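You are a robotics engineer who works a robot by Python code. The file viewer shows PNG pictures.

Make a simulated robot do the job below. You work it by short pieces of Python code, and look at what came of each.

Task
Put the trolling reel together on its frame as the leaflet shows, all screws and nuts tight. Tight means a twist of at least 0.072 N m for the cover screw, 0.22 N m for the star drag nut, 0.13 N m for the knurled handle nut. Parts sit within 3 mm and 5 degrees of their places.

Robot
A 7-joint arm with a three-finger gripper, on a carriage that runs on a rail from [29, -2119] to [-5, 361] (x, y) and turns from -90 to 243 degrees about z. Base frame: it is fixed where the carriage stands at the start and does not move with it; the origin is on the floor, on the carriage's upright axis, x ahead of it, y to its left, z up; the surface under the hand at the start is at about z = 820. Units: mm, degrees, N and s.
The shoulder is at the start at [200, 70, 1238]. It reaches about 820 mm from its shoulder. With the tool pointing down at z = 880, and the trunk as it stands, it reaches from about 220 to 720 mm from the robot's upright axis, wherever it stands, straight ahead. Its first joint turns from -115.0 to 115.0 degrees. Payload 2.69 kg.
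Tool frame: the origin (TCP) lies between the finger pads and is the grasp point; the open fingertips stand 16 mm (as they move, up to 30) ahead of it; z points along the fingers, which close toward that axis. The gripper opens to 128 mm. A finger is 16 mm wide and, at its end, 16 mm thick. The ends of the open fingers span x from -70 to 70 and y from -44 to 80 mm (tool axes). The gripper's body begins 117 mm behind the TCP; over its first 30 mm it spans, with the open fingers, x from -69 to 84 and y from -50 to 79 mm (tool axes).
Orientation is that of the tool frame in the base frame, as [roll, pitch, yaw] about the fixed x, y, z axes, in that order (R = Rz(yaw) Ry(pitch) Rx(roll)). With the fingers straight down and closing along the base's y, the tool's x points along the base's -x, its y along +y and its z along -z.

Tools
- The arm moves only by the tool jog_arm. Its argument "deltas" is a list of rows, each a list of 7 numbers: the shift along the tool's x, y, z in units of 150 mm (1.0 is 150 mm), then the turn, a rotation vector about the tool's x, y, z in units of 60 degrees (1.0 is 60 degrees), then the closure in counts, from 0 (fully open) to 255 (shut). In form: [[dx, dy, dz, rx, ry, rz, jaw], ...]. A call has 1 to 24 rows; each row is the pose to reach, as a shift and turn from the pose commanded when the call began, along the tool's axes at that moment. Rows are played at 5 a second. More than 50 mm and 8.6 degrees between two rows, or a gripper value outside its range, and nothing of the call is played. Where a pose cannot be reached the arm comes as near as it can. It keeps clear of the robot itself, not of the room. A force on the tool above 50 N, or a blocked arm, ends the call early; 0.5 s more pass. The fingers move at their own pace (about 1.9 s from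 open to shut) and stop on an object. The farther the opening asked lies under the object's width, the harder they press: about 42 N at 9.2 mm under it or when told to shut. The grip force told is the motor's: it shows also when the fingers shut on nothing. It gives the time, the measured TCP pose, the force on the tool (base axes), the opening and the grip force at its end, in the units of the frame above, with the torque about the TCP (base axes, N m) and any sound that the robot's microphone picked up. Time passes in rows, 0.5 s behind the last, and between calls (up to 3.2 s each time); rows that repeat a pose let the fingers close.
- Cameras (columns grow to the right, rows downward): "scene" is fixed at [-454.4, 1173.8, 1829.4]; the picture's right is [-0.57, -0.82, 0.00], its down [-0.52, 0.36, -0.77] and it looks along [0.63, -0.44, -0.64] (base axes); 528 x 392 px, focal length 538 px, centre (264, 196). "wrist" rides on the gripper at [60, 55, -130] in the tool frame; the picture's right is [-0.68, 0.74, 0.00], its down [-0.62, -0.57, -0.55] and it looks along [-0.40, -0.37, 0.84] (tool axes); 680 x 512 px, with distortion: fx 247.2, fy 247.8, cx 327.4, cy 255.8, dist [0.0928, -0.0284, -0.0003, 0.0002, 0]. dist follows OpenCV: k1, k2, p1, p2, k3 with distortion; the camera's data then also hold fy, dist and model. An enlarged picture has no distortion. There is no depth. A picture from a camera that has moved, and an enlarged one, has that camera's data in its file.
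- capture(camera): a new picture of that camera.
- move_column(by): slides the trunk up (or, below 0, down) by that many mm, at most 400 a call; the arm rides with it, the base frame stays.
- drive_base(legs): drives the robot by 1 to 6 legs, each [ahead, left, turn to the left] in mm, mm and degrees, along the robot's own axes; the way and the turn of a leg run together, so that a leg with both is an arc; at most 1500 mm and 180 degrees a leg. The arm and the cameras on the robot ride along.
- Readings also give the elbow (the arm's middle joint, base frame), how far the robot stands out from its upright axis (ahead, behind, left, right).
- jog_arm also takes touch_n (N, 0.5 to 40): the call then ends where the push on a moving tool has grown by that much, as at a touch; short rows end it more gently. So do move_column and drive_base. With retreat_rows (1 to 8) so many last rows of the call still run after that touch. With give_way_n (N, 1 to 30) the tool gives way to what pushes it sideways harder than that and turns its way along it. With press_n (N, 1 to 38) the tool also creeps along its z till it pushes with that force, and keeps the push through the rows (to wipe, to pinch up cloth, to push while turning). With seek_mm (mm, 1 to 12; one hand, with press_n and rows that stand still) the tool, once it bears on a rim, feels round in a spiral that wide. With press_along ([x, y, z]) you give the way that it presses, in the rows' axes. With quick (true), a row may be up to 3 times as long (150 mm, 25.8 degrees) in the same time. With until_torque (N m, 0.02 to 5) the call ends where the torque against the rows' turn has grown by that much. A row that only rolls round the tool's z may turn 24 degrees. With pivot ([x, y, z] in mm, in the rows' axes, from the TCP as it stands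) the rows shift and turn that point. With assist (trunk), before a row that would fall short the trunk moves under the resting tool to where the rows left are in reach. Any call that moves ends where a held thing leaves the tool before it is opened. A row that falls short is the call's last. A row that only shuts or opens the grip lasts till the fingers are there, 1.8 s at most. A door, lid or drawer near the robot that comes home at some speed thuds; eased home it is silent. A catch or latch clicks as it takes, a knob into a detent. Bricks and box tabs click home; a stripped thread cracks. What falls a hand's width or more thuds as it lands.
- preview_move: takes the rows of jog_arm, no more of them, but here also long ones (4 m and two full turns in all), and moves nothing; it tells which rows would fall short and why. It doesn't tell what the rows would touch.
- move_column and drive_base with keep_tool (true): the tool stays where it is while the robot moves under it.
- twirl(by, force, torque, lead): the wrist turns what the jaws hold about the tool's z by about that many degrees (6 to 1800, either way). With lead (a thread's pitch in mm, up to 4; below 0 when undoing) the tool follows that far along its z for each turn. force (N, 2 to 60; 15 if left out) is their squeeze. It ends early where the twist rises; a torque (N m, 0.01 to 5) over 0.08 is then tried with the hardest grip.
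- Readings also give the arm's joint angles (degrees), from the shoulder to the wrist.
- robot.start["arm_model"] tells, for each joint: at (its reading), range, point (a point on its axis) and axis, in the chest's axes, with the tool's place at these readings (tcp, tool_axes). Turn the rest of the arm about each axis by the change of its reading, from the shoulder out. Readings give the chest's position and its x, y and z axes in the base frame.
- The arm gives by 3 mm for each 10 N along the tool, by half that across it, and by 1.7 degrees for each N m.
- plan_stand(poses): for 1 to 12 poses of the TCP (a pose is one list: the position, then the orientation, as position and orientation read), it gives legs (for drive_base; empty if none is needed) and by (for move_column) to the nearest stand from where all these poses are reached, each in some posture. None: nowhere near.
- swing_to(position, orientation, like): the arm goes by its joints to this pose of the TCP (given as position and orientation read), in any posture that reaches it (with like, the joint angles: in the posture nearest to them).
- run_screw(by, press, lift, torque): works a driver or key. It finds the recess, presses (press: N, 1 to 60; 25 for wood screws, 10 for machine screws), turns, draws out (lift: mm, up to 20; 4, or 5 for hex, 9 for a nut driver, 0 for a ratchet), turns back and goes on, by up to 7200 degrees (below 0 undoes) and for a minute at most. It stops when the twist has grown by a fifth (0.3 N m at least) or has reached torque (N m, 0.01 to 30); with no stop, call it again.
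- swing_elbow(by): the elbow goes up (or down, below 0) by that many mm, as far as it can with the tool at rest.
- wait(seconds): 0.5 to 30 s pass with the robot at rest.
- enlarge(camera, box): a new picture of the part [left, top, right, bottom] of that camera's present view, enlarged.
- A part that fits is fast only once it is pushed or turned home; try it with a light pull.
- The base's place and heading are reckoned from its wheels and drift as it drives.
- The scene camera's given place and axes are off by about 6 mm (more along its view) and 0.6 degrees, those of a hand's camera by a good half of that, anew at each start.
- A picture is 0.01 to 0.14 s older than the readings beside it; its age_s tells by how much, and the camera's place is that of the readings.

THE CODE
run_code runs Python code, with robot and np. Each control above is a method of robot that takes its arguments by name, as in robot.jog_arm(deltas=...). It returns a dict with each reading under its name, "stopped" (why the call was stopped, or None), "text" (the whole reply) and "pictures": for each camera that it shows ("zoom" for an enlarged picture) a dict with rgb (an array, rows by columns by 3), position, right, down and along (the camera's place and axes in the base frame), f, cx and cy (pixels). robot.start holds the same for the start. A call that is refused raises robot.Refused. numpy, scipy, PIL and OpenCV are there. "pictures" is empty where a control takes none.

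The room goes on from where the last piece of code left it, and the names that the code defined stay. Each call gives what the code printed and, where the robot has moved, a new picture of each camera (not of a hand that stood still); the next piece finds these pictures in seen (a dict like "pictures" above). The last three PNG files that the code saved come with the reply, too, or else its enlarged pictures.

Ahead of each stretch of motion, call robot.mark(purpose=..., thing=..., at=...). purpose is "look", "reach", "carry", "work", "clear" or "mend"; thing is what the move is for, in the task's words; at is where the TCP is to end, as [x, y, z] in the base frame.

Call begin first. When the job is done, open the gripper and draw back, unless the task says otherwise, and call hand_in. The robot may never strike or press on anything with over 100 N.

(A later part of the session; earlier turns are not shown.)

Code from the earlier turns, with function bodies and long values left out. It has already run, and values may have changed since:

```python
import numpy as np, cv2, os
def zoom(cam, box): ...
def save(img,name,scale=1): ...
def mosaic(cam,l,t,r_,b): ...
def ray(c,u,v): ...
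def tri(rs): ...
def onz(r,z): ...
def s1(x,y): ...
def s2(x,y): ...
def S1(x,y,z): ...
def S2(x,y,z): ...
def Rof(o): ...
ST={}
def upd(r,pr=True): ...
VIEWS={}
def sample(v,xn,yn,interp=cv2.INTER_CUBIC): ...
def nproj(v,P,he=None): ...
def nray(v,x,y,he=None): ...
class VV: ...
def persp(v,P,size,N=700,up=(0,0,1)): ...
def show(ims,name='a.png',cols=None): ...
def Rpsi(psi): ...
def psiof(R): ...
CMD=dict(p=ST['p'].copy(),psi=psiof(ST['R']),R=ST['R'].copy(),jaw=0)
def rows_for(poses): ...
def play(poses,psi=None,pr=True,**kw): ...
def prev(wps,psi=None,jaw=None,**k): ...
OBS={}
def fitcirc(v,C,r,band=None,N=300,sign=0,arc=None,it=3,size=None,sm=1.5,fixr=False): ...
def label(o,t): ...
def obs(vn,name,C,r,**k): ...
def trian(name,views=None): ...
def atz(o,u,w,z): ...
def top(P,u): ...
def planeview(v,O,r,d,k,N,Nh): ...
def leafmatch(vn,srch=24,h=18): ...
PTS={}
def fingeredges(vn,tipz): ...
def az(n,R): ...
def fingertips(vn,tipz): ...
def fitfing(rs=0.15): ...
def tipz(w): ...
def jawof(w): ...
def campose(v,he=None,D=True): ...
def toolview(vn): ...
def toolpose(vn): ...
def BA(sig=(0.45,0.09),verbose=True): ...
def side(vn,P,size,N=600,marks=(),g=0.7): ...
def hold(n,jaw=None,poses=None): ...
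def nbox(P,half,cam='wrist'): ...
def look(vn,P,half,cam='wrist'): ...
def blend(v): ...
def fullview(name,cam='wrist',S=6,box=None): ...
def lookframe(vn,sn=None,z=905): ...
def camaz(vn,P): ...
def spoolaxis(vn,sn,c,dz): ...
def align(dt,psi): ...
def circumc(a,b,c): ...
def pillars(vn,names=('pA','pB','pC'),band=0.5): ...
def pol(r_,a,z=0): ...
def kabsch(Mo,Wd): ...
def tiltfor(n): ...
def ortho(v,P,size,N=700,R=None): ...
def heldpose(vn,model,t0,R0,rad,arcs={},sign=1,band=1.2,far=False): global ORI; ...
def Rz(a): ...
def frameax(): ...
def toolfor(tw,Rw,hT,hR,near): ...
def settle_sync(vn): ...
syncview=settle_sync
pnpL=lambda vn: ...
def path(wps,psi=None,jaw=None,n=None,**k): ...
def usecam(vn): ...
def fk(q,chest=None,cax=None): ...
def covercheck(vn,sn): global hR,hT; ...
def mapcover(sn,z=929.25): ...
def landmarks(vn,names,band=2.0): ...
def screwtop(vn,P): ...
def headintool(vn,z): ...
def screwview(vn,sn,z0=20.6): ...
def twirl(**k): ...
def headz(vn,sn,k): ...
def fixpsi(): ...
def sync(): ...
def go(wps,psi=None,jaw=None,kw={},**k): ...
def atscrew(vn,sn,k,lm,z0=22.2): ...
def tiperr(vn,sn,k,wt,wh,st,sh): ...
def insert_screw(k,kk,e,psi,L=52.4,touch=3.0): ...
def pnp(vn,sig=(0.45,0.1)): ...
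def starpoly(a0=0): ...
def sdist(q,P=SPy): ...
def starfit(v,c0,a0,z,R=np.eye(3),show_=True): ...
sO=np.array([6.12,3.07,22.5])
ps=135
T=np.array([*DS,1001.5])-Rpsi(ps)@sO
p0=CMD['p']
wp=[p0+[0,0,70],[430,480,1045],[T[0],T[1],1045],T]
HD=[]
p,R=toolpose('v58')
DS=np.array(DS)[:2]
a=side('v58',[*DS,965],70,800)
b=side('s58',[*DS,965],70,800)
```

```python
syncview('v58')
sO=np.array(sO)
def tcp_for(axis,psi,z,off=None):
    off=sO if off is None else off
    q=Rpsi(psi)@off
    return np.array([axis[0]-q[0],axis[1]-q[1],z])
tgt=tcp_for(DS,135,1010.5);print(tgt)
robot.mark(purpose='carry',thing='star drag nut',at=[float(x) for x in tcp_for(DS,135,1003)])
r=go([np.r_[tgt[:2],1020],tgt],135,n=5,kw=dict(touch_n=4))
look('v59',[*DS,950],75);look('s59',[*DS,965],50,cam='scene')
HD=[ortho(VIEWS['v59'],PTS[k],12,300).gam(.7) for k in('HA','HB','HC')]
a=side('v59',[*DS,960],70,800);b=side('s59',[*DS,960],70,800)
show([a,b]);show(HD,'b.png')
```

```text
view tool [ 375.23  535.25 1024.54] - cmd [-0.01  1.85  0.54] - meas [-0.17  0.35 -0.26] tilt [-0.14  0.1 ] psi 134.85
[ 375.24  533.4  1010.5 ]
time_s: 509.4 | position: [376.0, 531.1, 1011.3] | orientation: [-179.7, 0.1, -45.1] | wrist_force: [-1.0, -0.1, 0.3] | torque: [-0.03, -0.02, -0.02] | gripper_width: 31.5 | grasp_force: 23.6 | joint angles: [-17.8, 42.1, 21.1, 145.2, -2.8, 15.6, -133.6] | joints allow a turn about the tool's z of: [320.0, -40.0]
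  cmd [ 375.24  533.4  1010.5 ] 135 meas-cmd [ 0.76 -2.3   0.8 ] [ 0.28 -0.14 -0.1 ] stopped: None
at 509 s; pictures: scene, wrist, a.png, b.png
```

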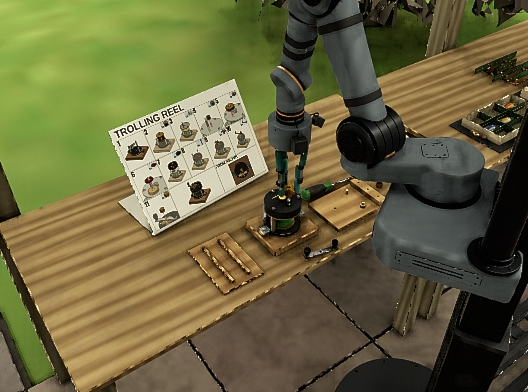

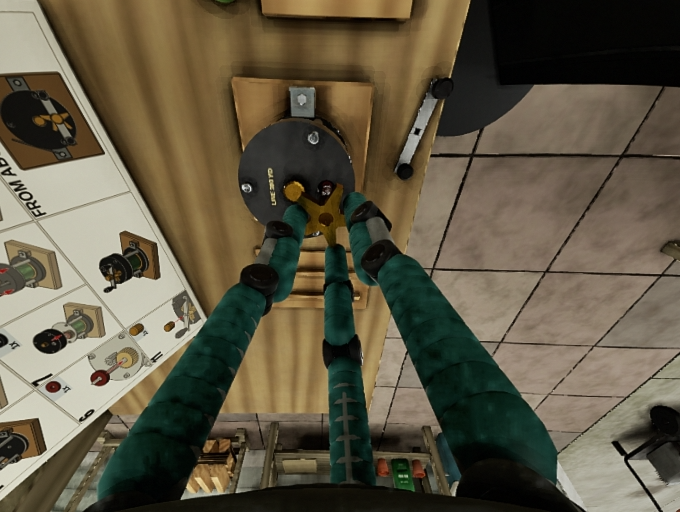

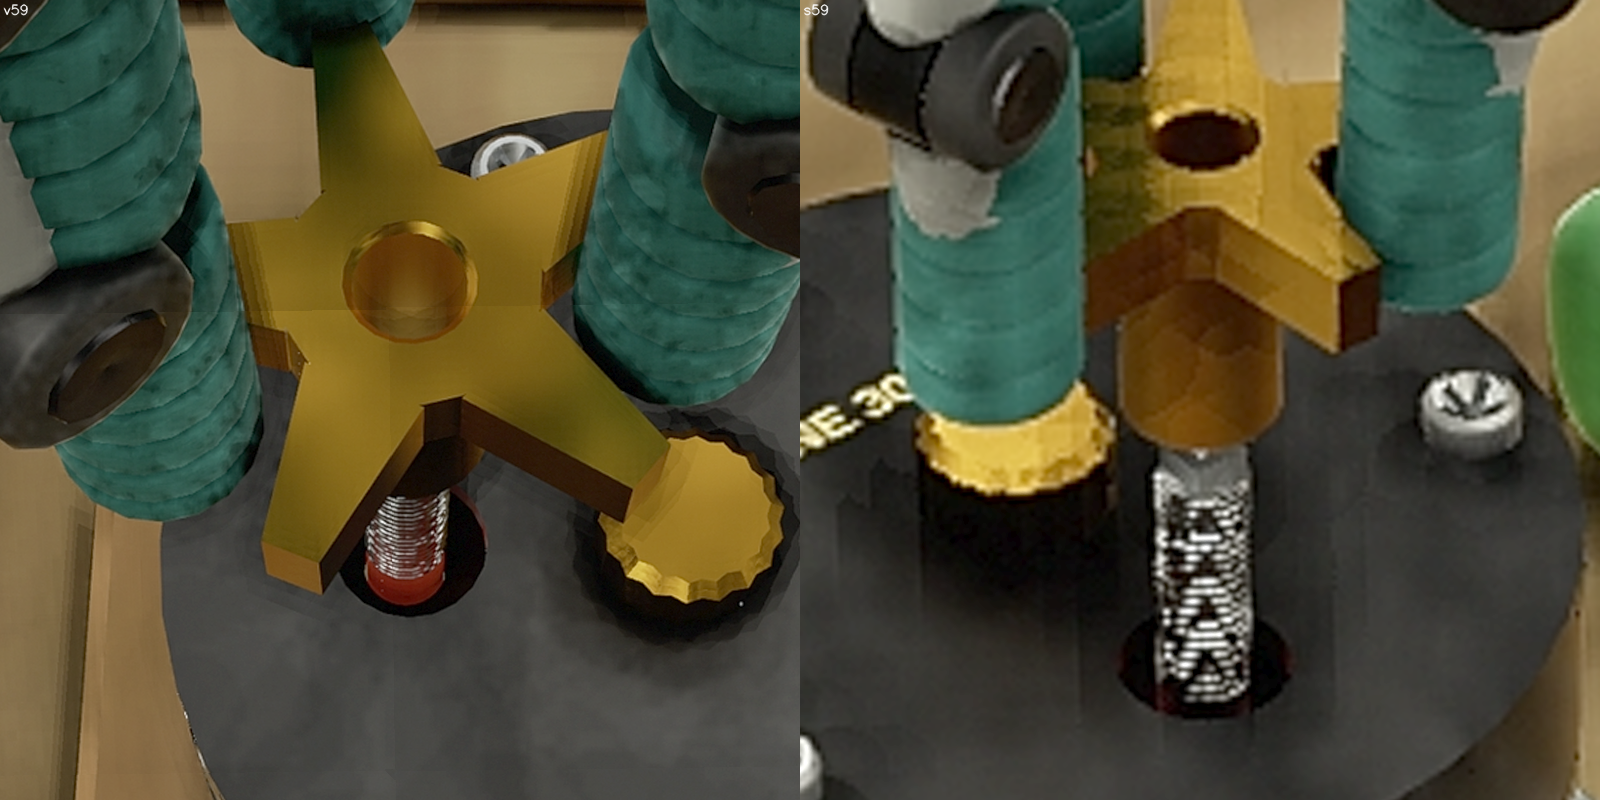

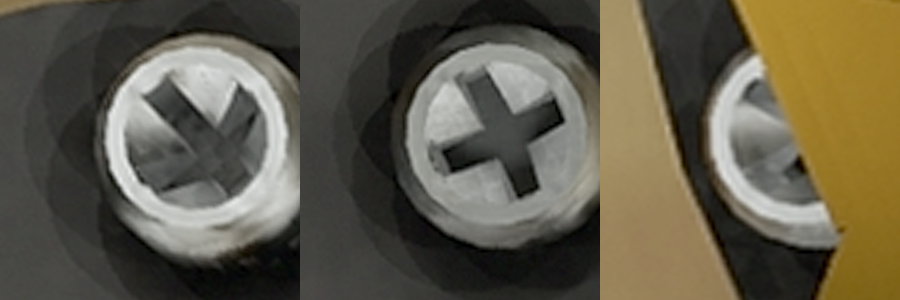

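```python
OBS[('v59','HA')]=HD[0].n(196,133); OBS[('v59','HB')]=HD[1].n(197,133)
pnp('v59');p,R=toolpose('v59');print(p,p+R@sO, p+R@np.r_[sO[:2],52.5])
```

```text
pnp v59 [ 0.05  0.04 -0.01] [-0.53  1.67 -0.04] res mm [ 0.01 -0.    0.01  0.03]
[ 375.4   533.13 1011.13] [377.57 526.77 988.6 ] [377.61 526.96 958.6 ]
at 509 s; pictures: none, as the robot has not moved
```

```python
syncview('v59')
r=go([np.r_[tcp_for(DS,135,0)[:2],974]],135,n=12,ease=False,kw=dict(touch_n=4))
print(r['text'])
look('v60',[*DS,950],75);look('s60',[*DS,955],50,cam='scene')
HD=[ortho(VIEWS['v60'],PTS[k],12,300).gam(.7) for k in('HA','HB','HC')]
a=side('v60',[*DS,955],70,800);b=side('s60',[*DS,955],70,800)
show([a,b]);show(HD,'b.png')
```

```text
view tool [ 375.4   533.13 1011.13] - cmd [ 0.15 -0.26  0.63] - meas [-0.6   2.03 -0.17] tilt [ 0.36 -0.08] psi 134.85
time_s: 512.5 | position: [374.7, 532.6, 974.4] | orientation: [179.8, -0.3, -44.6] | wrist_force: [0.0, -0.2, 1.0] | torque: [0.01, 0.03, 0.0] | gripper_width: 31.5 | grasp_force: 23.1 | joint angles: [-34.4, 64.2, 32.6, 136.8, -4.7, 12.1, -136.1] | joints allow a turn about the tool's z of: [310.0, -60.0] | stopped in row 12: the force on the tool changed by as much as was asked; the commanded pose now lies on the row's line, as far along as the tool got
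  cmd [374.7 532.6 974.4] 135.4 meas-cmd [0. 0. 0.] [0. 0. 0.] stopped: stopped in row 12: the force on the tool changed by as much as was asked; the commanded pose now lies on the row's line, as far along as the tool got
time_s: 512.5
position: [374.7, 532.6, 974.4]
orientation: [179.8, -0.3, -44.6]
wrist_force: [0.0, -0.2, 1.0]
torque: [0.01, 0.03, 0.0]
gripper_width: 31.5
grasp_force: 23.1
joint angles: [-34.4, 64.2, 32.6, 136.8, -4.7, 12.1, -136.1]
elbow: [297.9, 535.6, 1480.0]
joints allow a turn about the tool's z of: [310.0, -60.0]
trunk travel left (down, up): [-872.0, 118.0]
robot x, y, heading: [-4.3, 355.2, 30.4]
stands out: [478.0, 1440.0, 262.0, 2393.0]
chest position: [-4.7, 358.6, 1255.1]
chest axes: [[0.8611, 0.5084, 0.0001], [-0.5084, 0.8611, -0.0001], [-0.0001, 0.0, 1.0]]
stopped in row 12: the force on the tool changed by as much as was asked; the commanded pose now lies on the row's line, as far along as the tool got
at 512 s; pictures: scene, wrist, a.png, b.png
```

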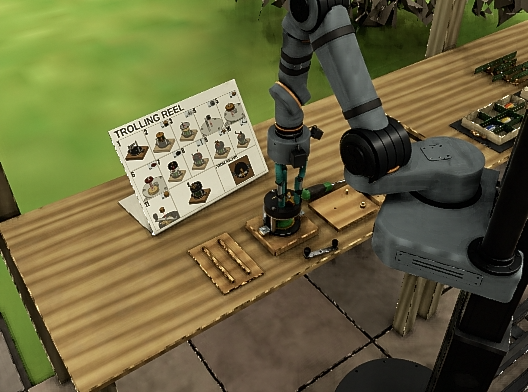

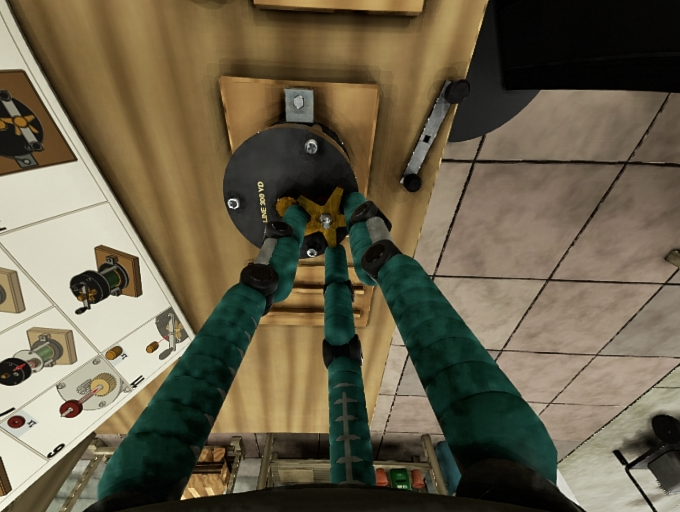

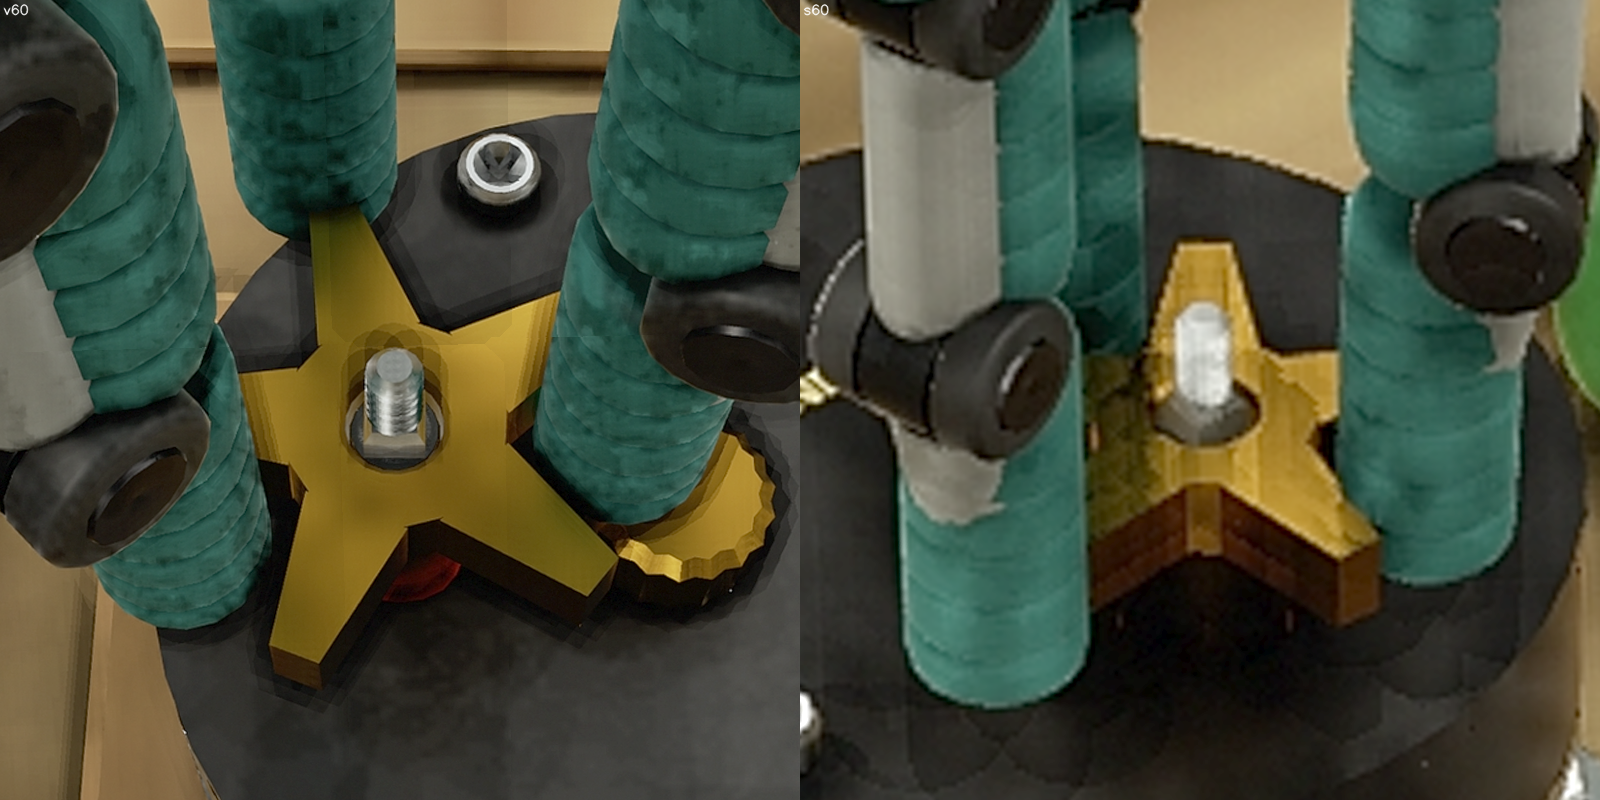

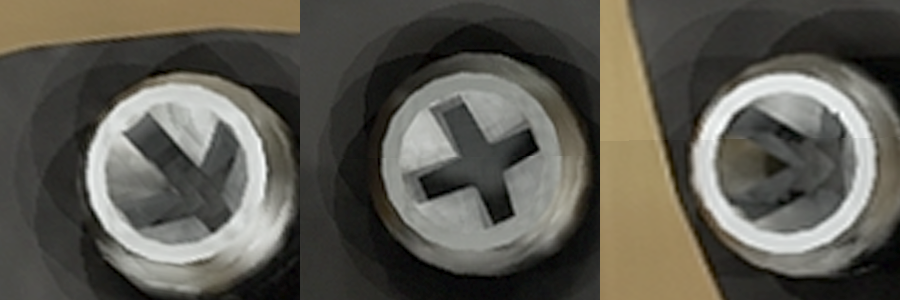

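```python
OBS[('v60','HA')]=HD[0].n(178,173); OBS[('v60','HB')]=HD[1].n(176,165);OBS[('v60','HC')]=HD[2].n(182,163)
pnp('v60');p,R=toolpose('v60');print(p,p+R@sO, np.degrees(tiltfor(-R[:,2])),psiof(R))
a=side('v60',[*DS,955],30,800);b=side('s60',[*DS,955],30,800)
for o in (a,b):
    for z,r_ in((965.2,2.5),(954,5),(952,5)): o.circ([*DS,z],r_,n=24)
show([a,b])
x,o=starfit(toolview('v60'),sO[:2],209,22.5)
x0,o0=starfit(toolview('v58'),sO[:2],209,22.5)
show([o,o0],'b.png')
```

```text
pnp v60 [-0.   -0.04  0.  ] [0.44 0.85 0.69] res mm [-0.09 -0.04 -0.    0.07  0.07 -0.01]
[375.23 533.66 975.4 ] [377.47 527.06 952.93] [-0.28 -0.1   0.  ] 135.36743422100233
star fit [  6.2    3.28 209.54   1.  ]
star fit [  6.12   3.12 209.27   1.01]
at 512 s; pictures: a.png, b.png
```

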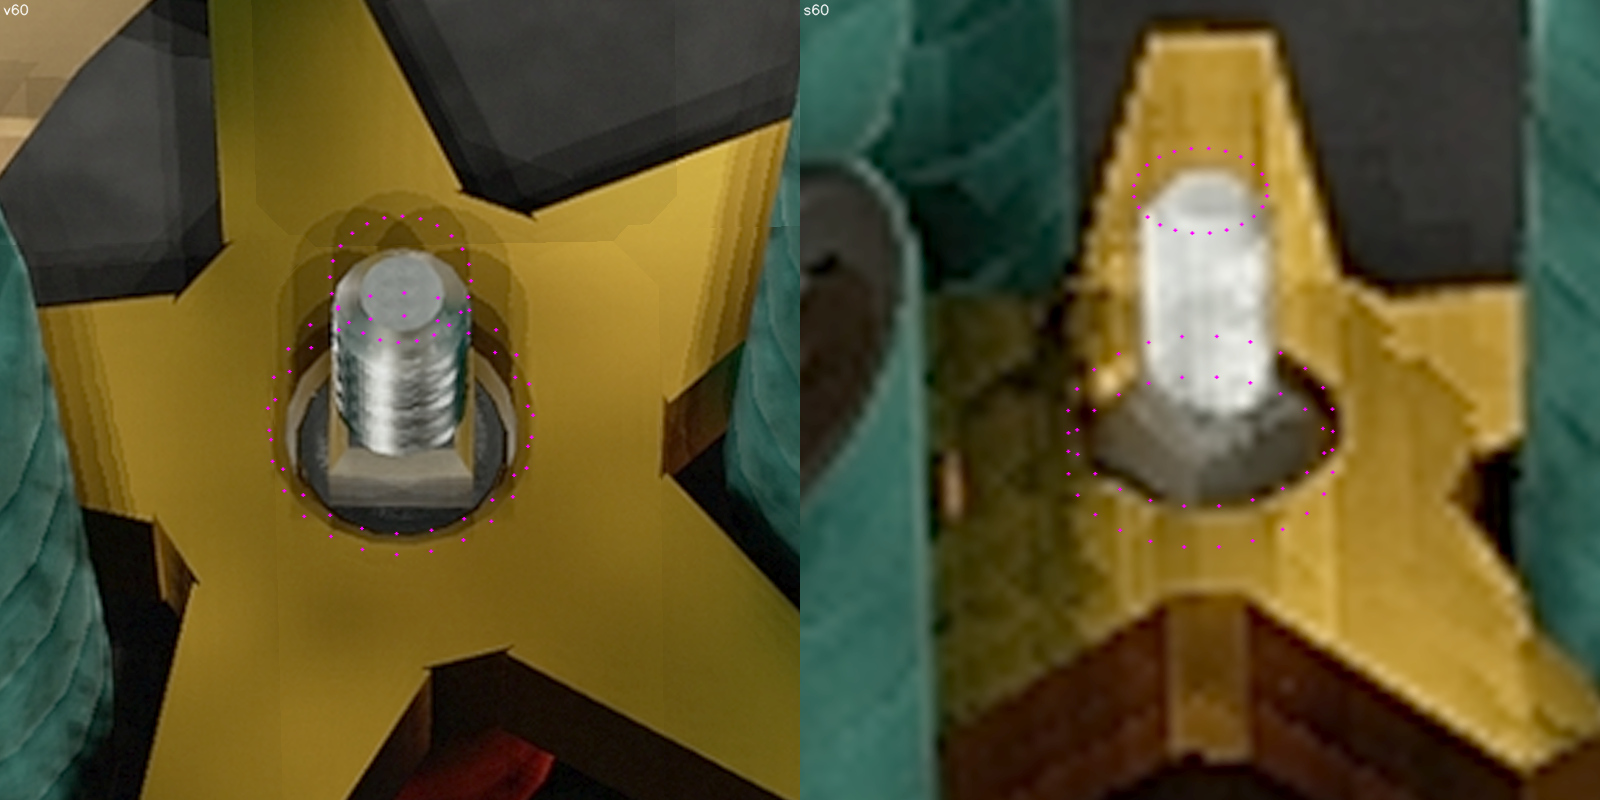

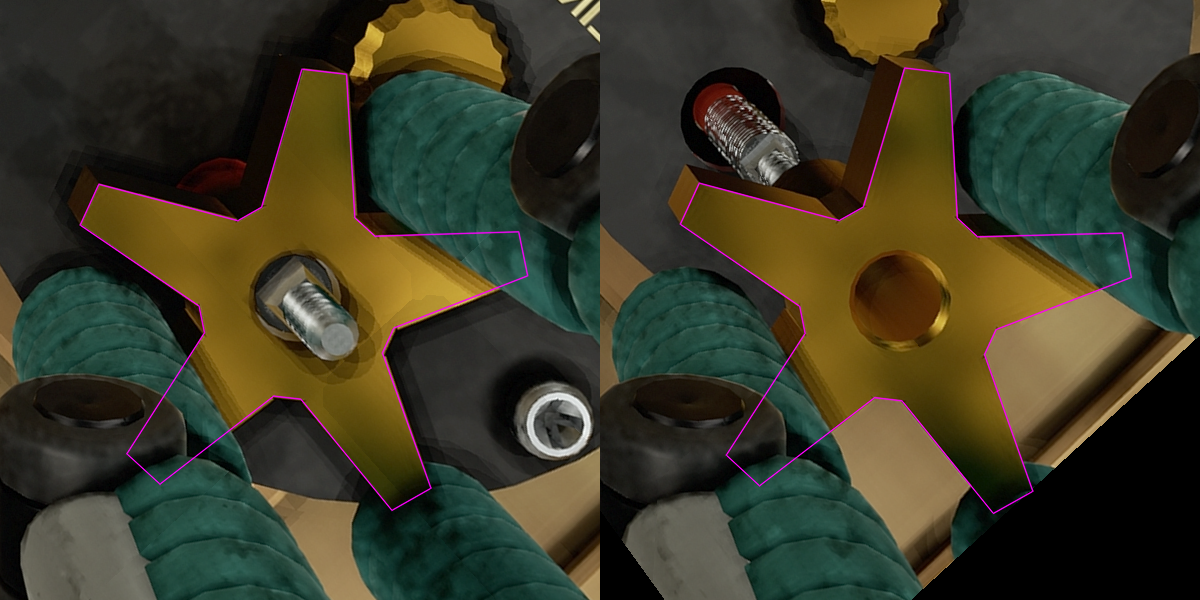

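```python
syncview('v60')
piv=[6.15,3.15,22.5]
def rollrows(tot,n,jaw,dz=0): return [[0,0,float(dz*(i+1)/n/150),0,0,float(tot*(i+1)/n/60),float(jaw)] for i in range(n)]
robot.mark(purpose='work',thing='star drag nut',at=[float(x) for x in tcp_for(DS,135-288,974)])
try:
    r=robot.jog_arm(deltas=rollrows(288,24,CMD['jaw']),pivot=piv,press_n=4,until_torque=0.15)
    upd(r);print(r['text']);ok=True
except robot.Refused as e: print('refused',e);ok=False
```

```text
view tool [375.23 533.66 975.4 ] - cmd [0.53 1.06 1.  ] - meas [0.53 1.06 1.  ] tilt [-0.28 -0.1 ] psi 135.37
time_s: 517.7 | position: [370.9, 525.5, 973.9] | orientation: [179.8, 0.0, 27.0] | wrist_force: [-2.0, 1.0, 2.8] | torque: [-0.05, 0.11, 0.02] | gripper_width: 31.5 | grasp_force: 23.9 | joint angles: [-53.8, 87.9, 37.0, 124.2, -5.6, 21.8, 144.0] | joints allow a turn about the tool's z of: [30.0, -350.0]
time_s: 517.7
position: [370.9, 525.5, 973.9]
orientation: [179.8, 0.0, 27.0]
wrist_force: [-2.0, 1.0, 2.8]
torque: [-0.05, 0.11, 0.02]
gripper_width: 31.5
grasp_force: 23.9
joint angles: [-53.8, 87.9, 37.0, 124.2, -5.6, 21.8, 144.0]
elbow: [260.9, 531.7, 1461.9]
joints allow a turn about the tool's z of: [30.0, -350.0]
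trunk travel left (down, up): [-872.0, 118.0]
robot x, y, heading: [-4.3, 355.2, 30.4]
stands out: [488.0, 1440.0, 262.0, 2393.0]
chest position: [-5.0, 358.7, 1255.1]
chest axes: [[0.8611, 0.5084, 0.0003], [-0.5084, 0.8611, -0.0003], [-0.0004, 0.0001, 1.0]]
at 518 s; pictures: scene, wrist
```

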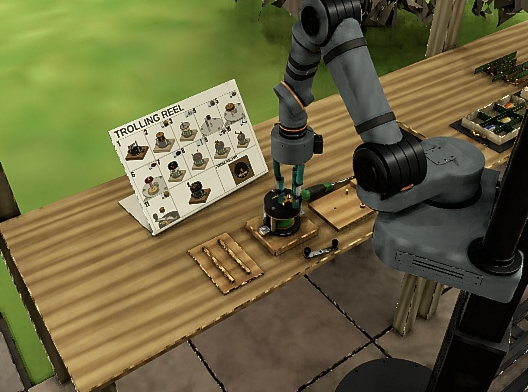

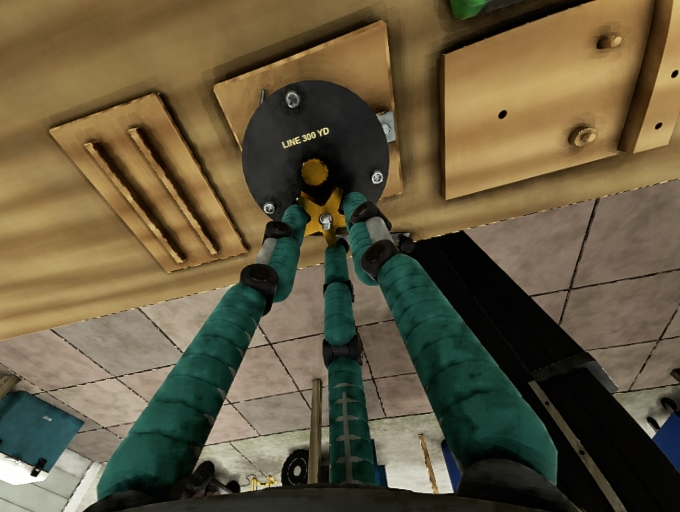

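```python
sync();print(CMD)
def starlook(i):
    vn,sn='v%d'%i,'s%d'%i
    look(vn,[395,527,940],75);look(sn,[*DS,955],30,cam='scene')
    HD=[ortho(VIEWS[vn],PTS[k],12,300).gam(.7) for k in('HA','HB','HC')]
    a=side(vn,[*DS,955],30,800);b=side(sn,[*DS,955],30,800)
    for o in (a,b):
        for z,r_ in((965.2,2.5),(952,5)): o.circ([*DS,z],r_,n=24)
    show([a,b]);show(HD,'b.png');return HD
HD=starlook(61)
x,o=starfit(toolview('v61'),sO[:2],209,22.5);show([o],'c.png')
```

```text
{'p': array([370.9, 525.5, 973.9]), 'psi': np.float64(-153.0), 'R': array([[ 0.89,  0.45,  0.  ],
       [ 0.45, -0.89, -0.  ],
       [ 0.  ,  0.  , -1.  ]]), 'jaw': np.float64(205.38910505836577)}
star fit [  6.09   3.04 209.17   0.99]
at 518 s; pictures: a.png, b.png, c.png
```

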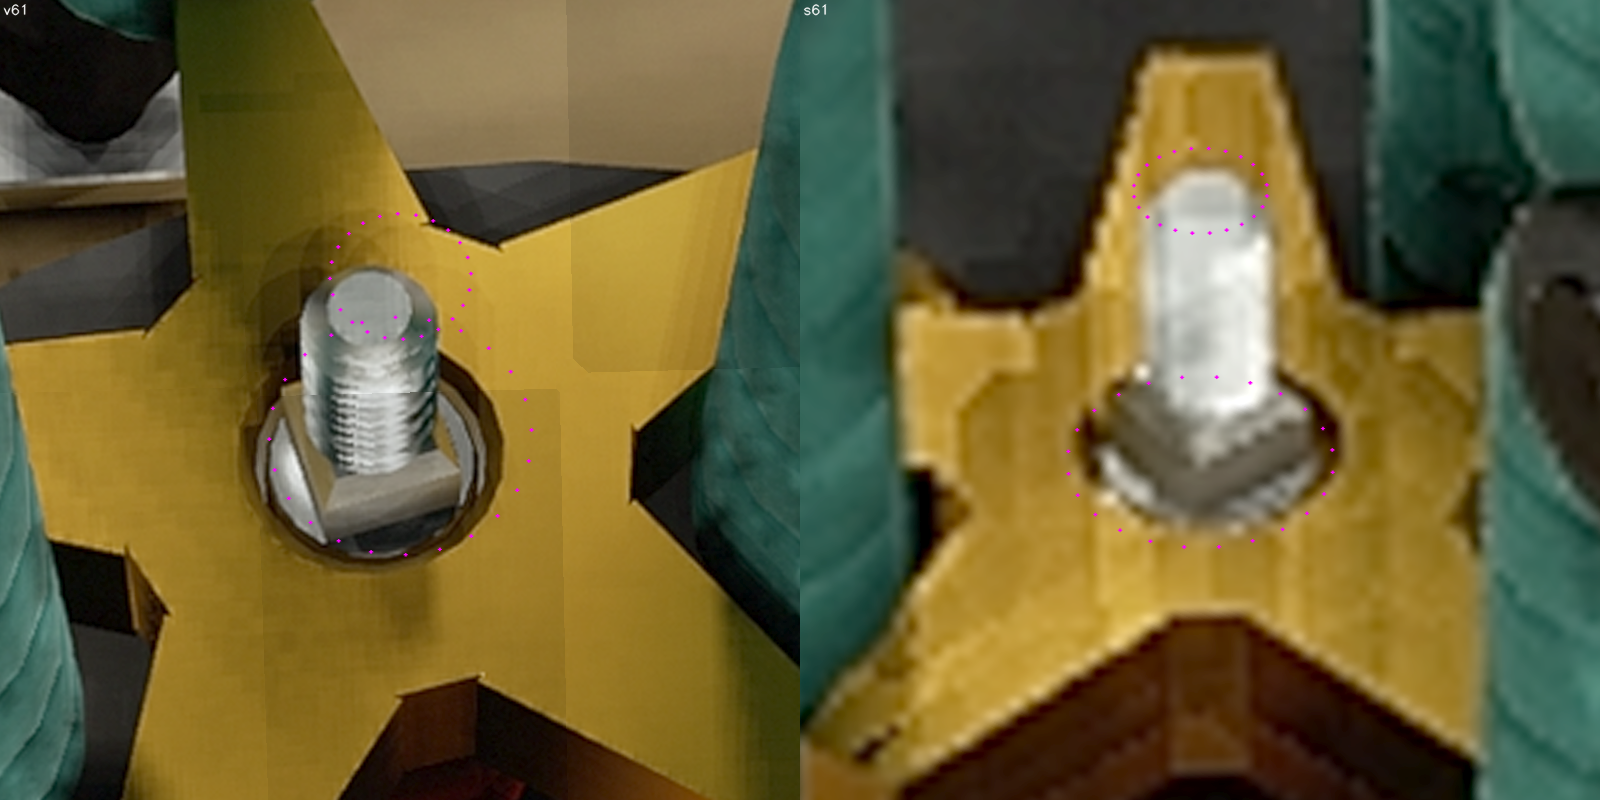

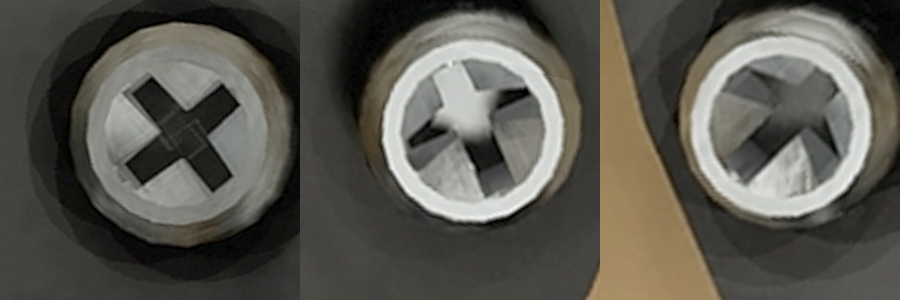

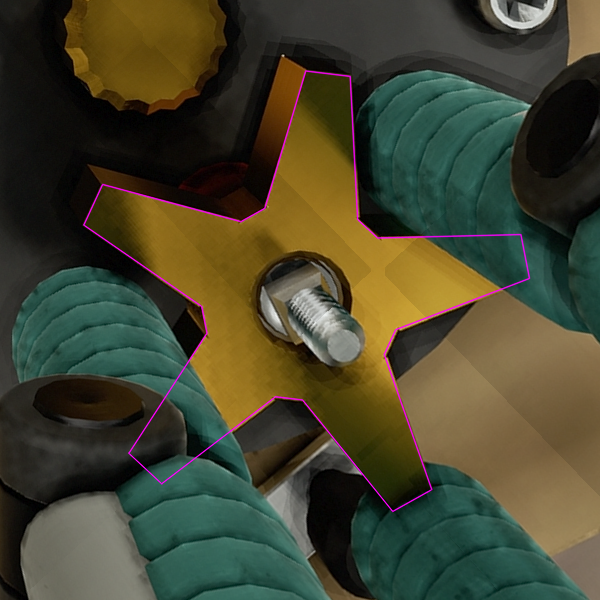

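```python
print(tipz(58),tipz(32))
robot.mark(purpose='work',thing='star drag nut',at=[float(x) for x in tcp_for(DS,135,974)])
j=float(jawof(58))
rows=[[0,0,0,0,0,0,j]]+rollrows(-288,16,j)
r=robot.jog_arm(deltas=rows,pivot=piv);upd(r);print(r['stopped']);sync();CMD['jaw']=j;print(CMD['psi'])
HD=starlook(62)
x,o=starfit(toolview('v62'),sO[:2],209,22.5);show([o],'c.png')
```

```text
29.648616089754093 29.742013181699456
Traceback (most recent call last):
  File "code117", line 5, in <module>
    r=robot.jog_arm(deltas=rows,pivot=piv);upd(r);print(r['stopped']);sync();CMD['jaw']=j;print(CMD['psi'])
Refused: row 2 steps farther than a row can; nothing moved
at 518 s; pictures: scene, wrist
```

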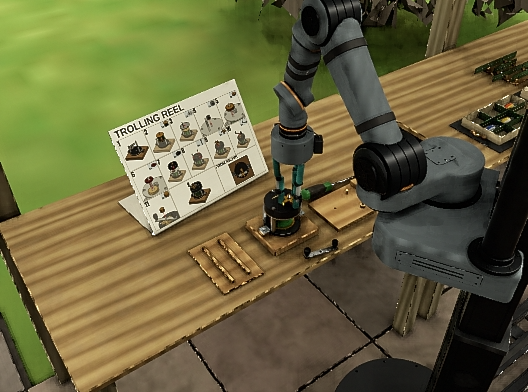

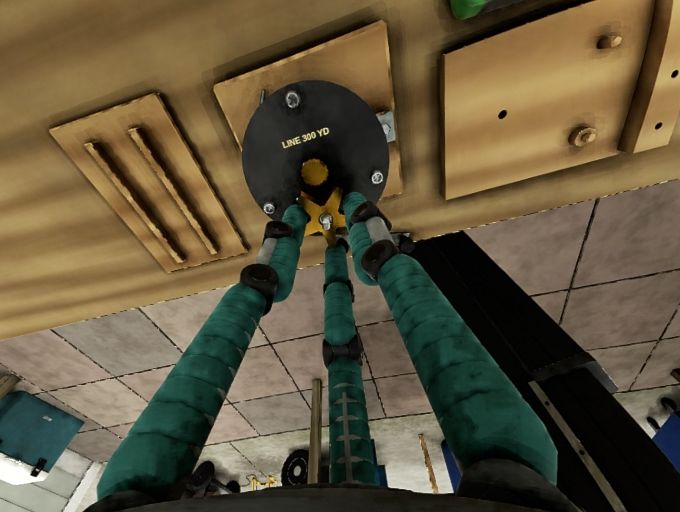

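```python
rows=[[0,0,0,0,0,0,j]]+rollrows(-288,23,j)
r=robot.jog_arm(deltas=rows,pivot=piv);upd(r);print(r['stopped']);sync();CMD['jaw']=j;print(CMD['psi'])
HD=starlook(62)
x,o=starfit(toolview('v62'),sO[:2],209,22.5);show([o],'c.png')
```

```text
time_s: 523.8 | position: [376.6, 532.3, 974.8] | orientation: [179.7, -0.1, -44.7] | wrist_force: [0.3, -0.4, 0.4] | torque: [-0.01, 0.01, 0.0] | gripper_width: 57.5 | grasp_force: 0.1 | joint angles: [-32.0, 61.3, 32.8, 137.8, -4.8, 11.0, -134.7] | joints allow a turn about the tool's z of: [310.0, -60.0]
None
135.29973819994768
star fit [  4.6    3.04 209.98   1.02]
at 524 s; pictures: scene, wrist, a.png, b.png, c.png
```

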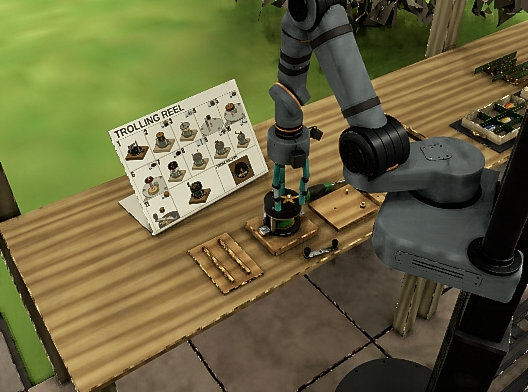

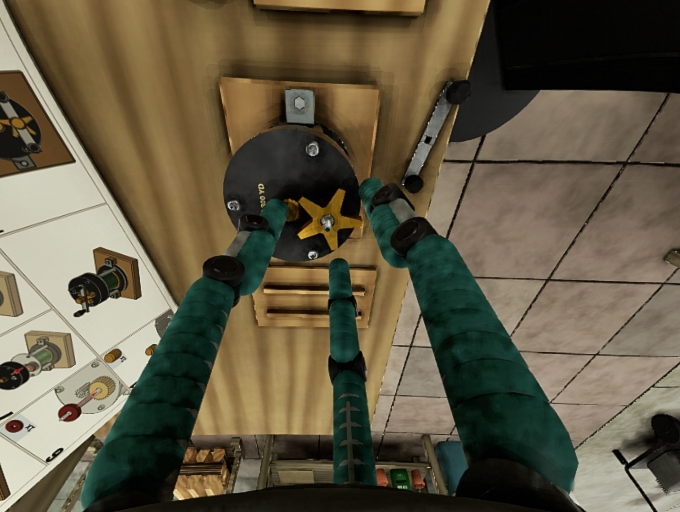

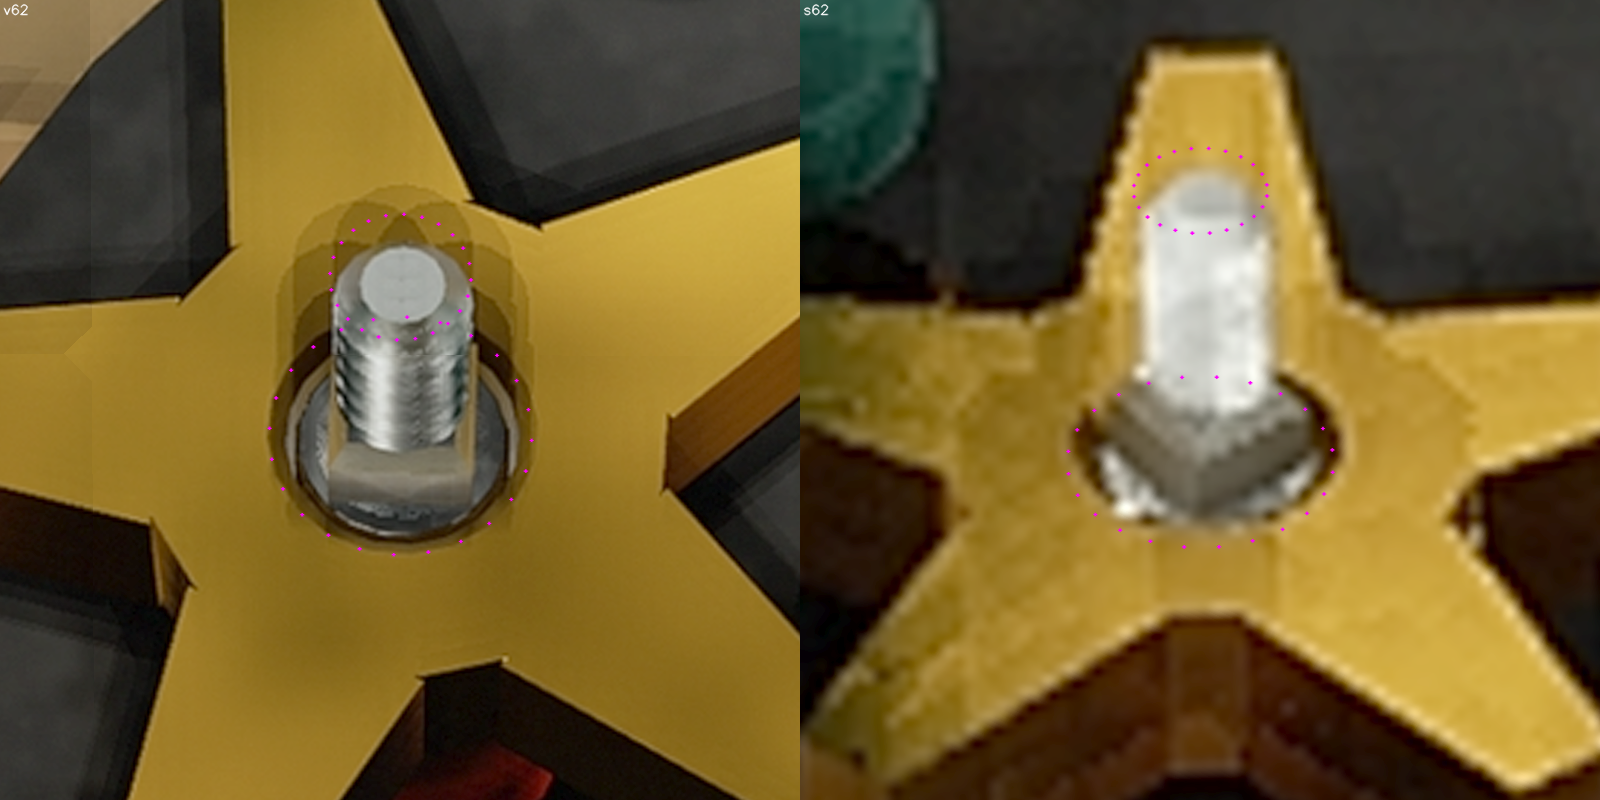

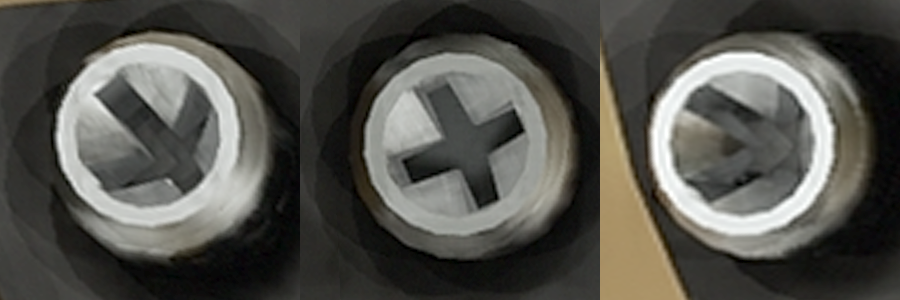

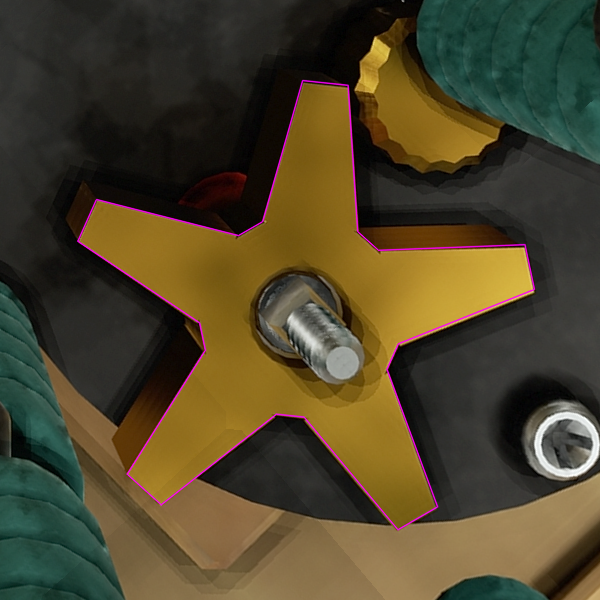

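```python
j=float(jawof(25))
d=np.array([-1.7,-0.4,0.6])/150
r=robot.jog_arm(deltas=[[*map(float,d),0,0,0,float(jawof(50))],[*map(float,d),0,0,0,j],[*map(float,d),0,0,0,j]]);upd(r);CMD['jaw']=j;sync()
if abs(r['gripper_width']-31.5)<1.5:
    robot.mark(purpose='work',thing='star drag nut',at=[float(x) for x in tcp_for(DS,135-192,973.5)])
    r=robot.jog_arm(deltas=rollrows(192,24,j),pivot=piv,press_n=3,until_torque=0.08);upd(r);sync();print(r['stopped'],CMD['psi'])
    if not r['stopped']:
        robot.mark(purpose='work',thing='star drag nut',at=[float(x) for x in tcp_for(DS,135-288,973)])
        r=robot.jog_arm(deltas=rollrows(96,16,j),pivot=piv,press_n=3,until_torque=0.08);upd(r);sync();print(r['stopped'],CMD['psi'])
HD=starlook(63)
x,o=starfit(toolview('v63'),sO[:2],209,22.5);show([o],'c.png')
```

```text
time_s: 525.1 | position: [376.4, 533.2, 972.2] | orientation: [-179.8, -0.2, -44.6] | wrist_force: [0.5, -1.8, 0.6] | mean force: [0.76, -1.52, -0.22] | torque: [-0.02, -0.02, 0.01] | gripper_width: 31.4 | grasp_force: 25.2 | joint angles: [-31.9, 61.4, 32.8, 138.5, -2.4, 9.7, -136.7] | joints allow a turn about the tool's z of: [310.0, -60.0]
time_s: 530.3 | position: [377.4, 520.1, 971.1] | orientation: [-179.9, 0.3, 123.2] | wrist_force: [0.3, -1.8, 3.0] | torque: [0.0, 0.04, 0.06] | gripper_width: 31.4 | grasp_force: 24.6 | joint angles: [-47.0, 81.6, 36.5, 127.2, -5.8, 18.8, 49.0] | joints allow a turn about the tool's z of: [120.0, -260.0]
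None -56.80026180005238
time_s: 533.9 | position: [370.2, 526.2, 970.7] | orientation: [179.9, 0.3, 27.5] | wrist_force: [0.5, -2.2, 3.1] | torque: [-0.03, 0.04, 0.04] | gripper_width: 31.4 | grasp_force: 24.4 | joint angles: [-53.7, 87.4, 37.5, 124.2, -6.4, 21.2, 145.0] | joints allow a turn about the tool's z of: [20.0, -350.0]
None -152.49973819994764
star fit [  4.98   2.26 209.72   1.02]
at 534 s; pictures: scene, wrist, a.png, b.png, c.png
```

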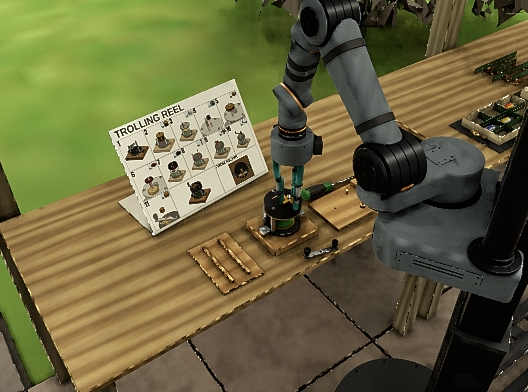

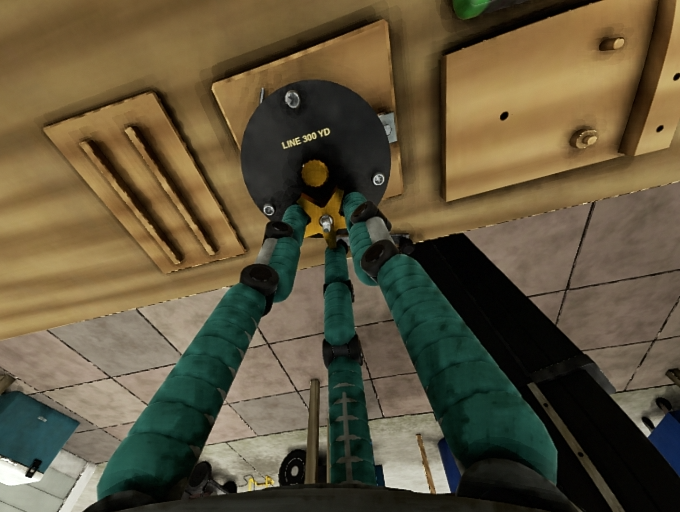

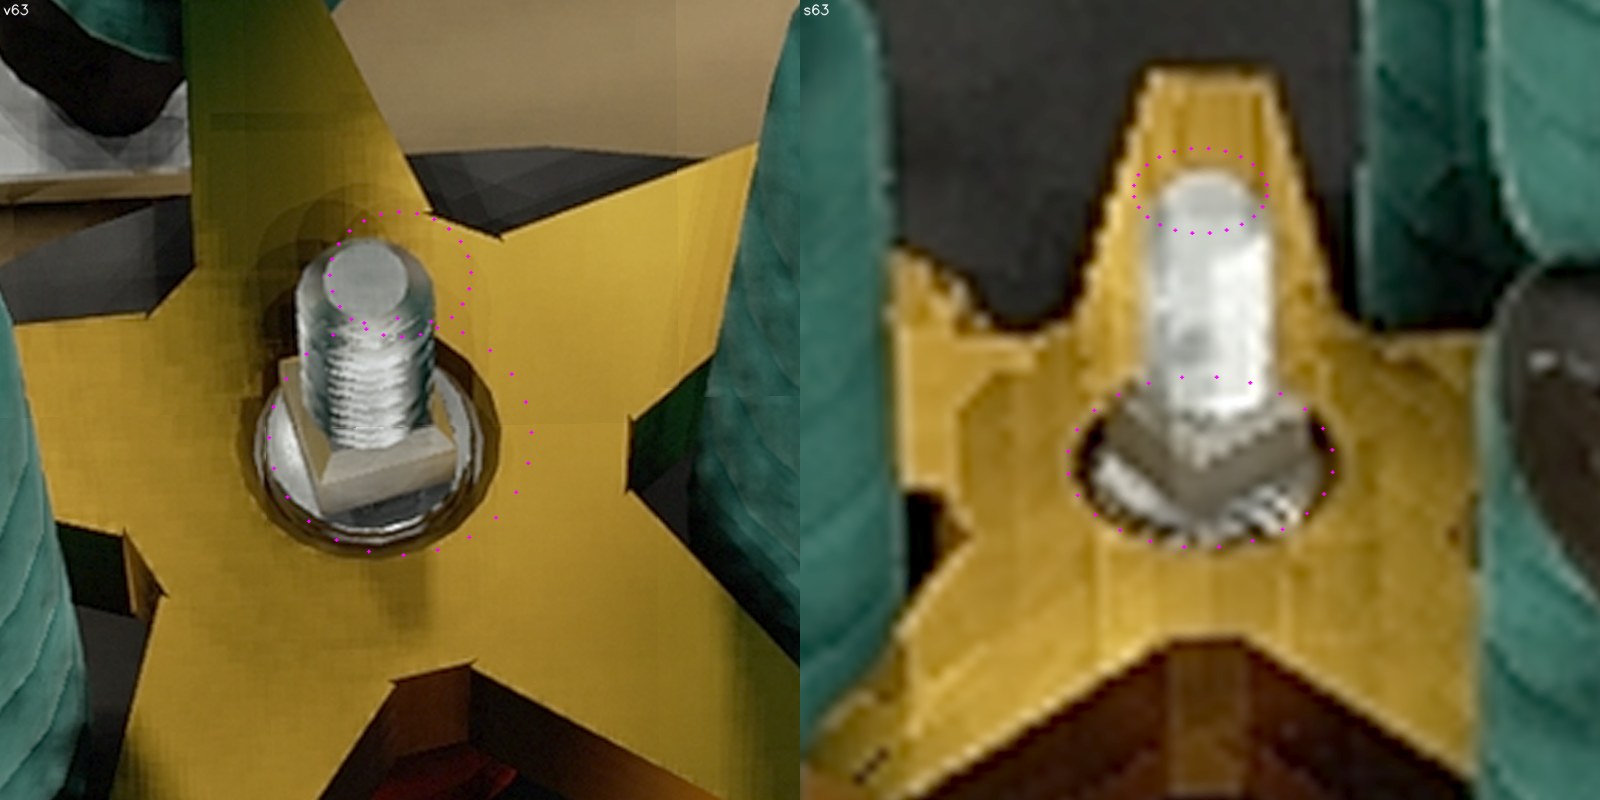

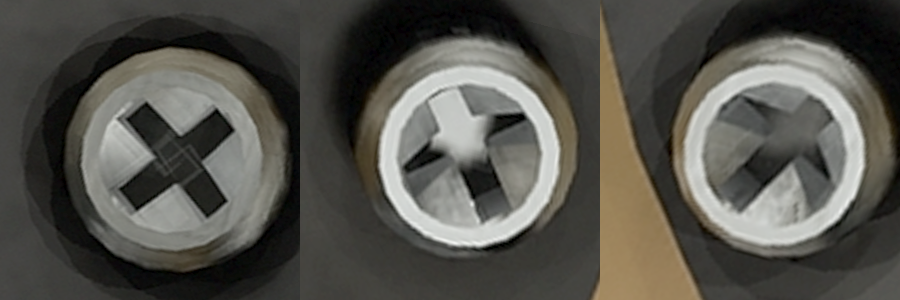

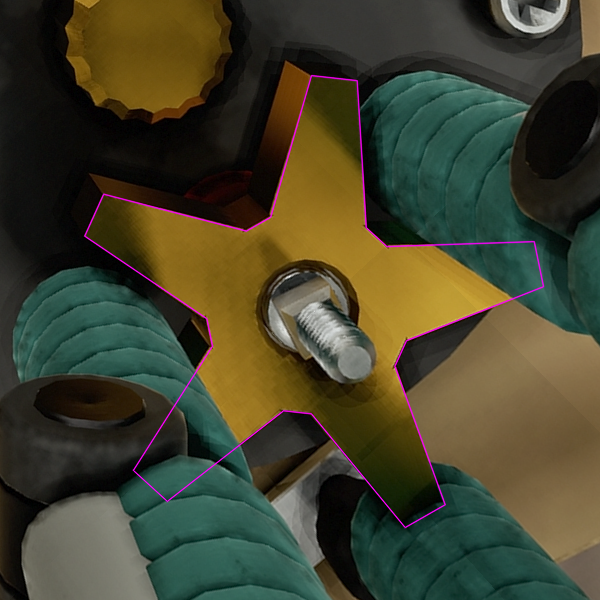

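```python
robot.mark(purpose='work',thing='star drag nut',at=[float(x) for x in tcp_for(DS,135,974)])
j=float(jawof(58))
rows=[[0,0,0,0,0,0,j],[0,0,-3.2/150,0,0,0,j]]
rr=rollrows(-288,22,j)
for q in rr: q[2]=-3.2/150
try:
    r=robot.jog_arm(deltas=rows+rr,pivot=piv)
except robot.Refused as e:
    print(e)
    rr=rollrows(-288,23,j)
    for q in rr: q[2]=-3.2/150
    r=robot.jog_arm(deltas=[[0,0,0,0,0,0,j],[0,0,-3.2/150,0,0,0,j]])
    r=robot.jog_arm(deltas=rollrows(-288,24,j),pivot=piv)
upd(r);print(r['stopped']);sync();CMD['jaw']=j;print(CMD['psi'])
HD=starlook(64)
x,o=starfit(toolview('v64'),sO[:2],209,22.5);show([o],'c.png')
```

```text
time_s: 539.7 | position: [373.9, 532.2, 972.6] | orientation: [179.8, -0.3, -44.9] | wrist_force: [-0.8, 0.2, 0.5] | torque: [0.01, 0.0, -0.01] | gripper_width: 57.7 | grasp_force: 0.0 | joint angles: [-35.2, 65.1, 33.7, 136.3, -4.7, 11.5, -135.7] | joints allow a turn about the tool's z of: [310.0, -60.0]
None
135.09947639949655
star fit [  6.68   2.93 209.42   1.01]
at 540 s; pictures: scene, wrist, a.png, b.png, c.png
```

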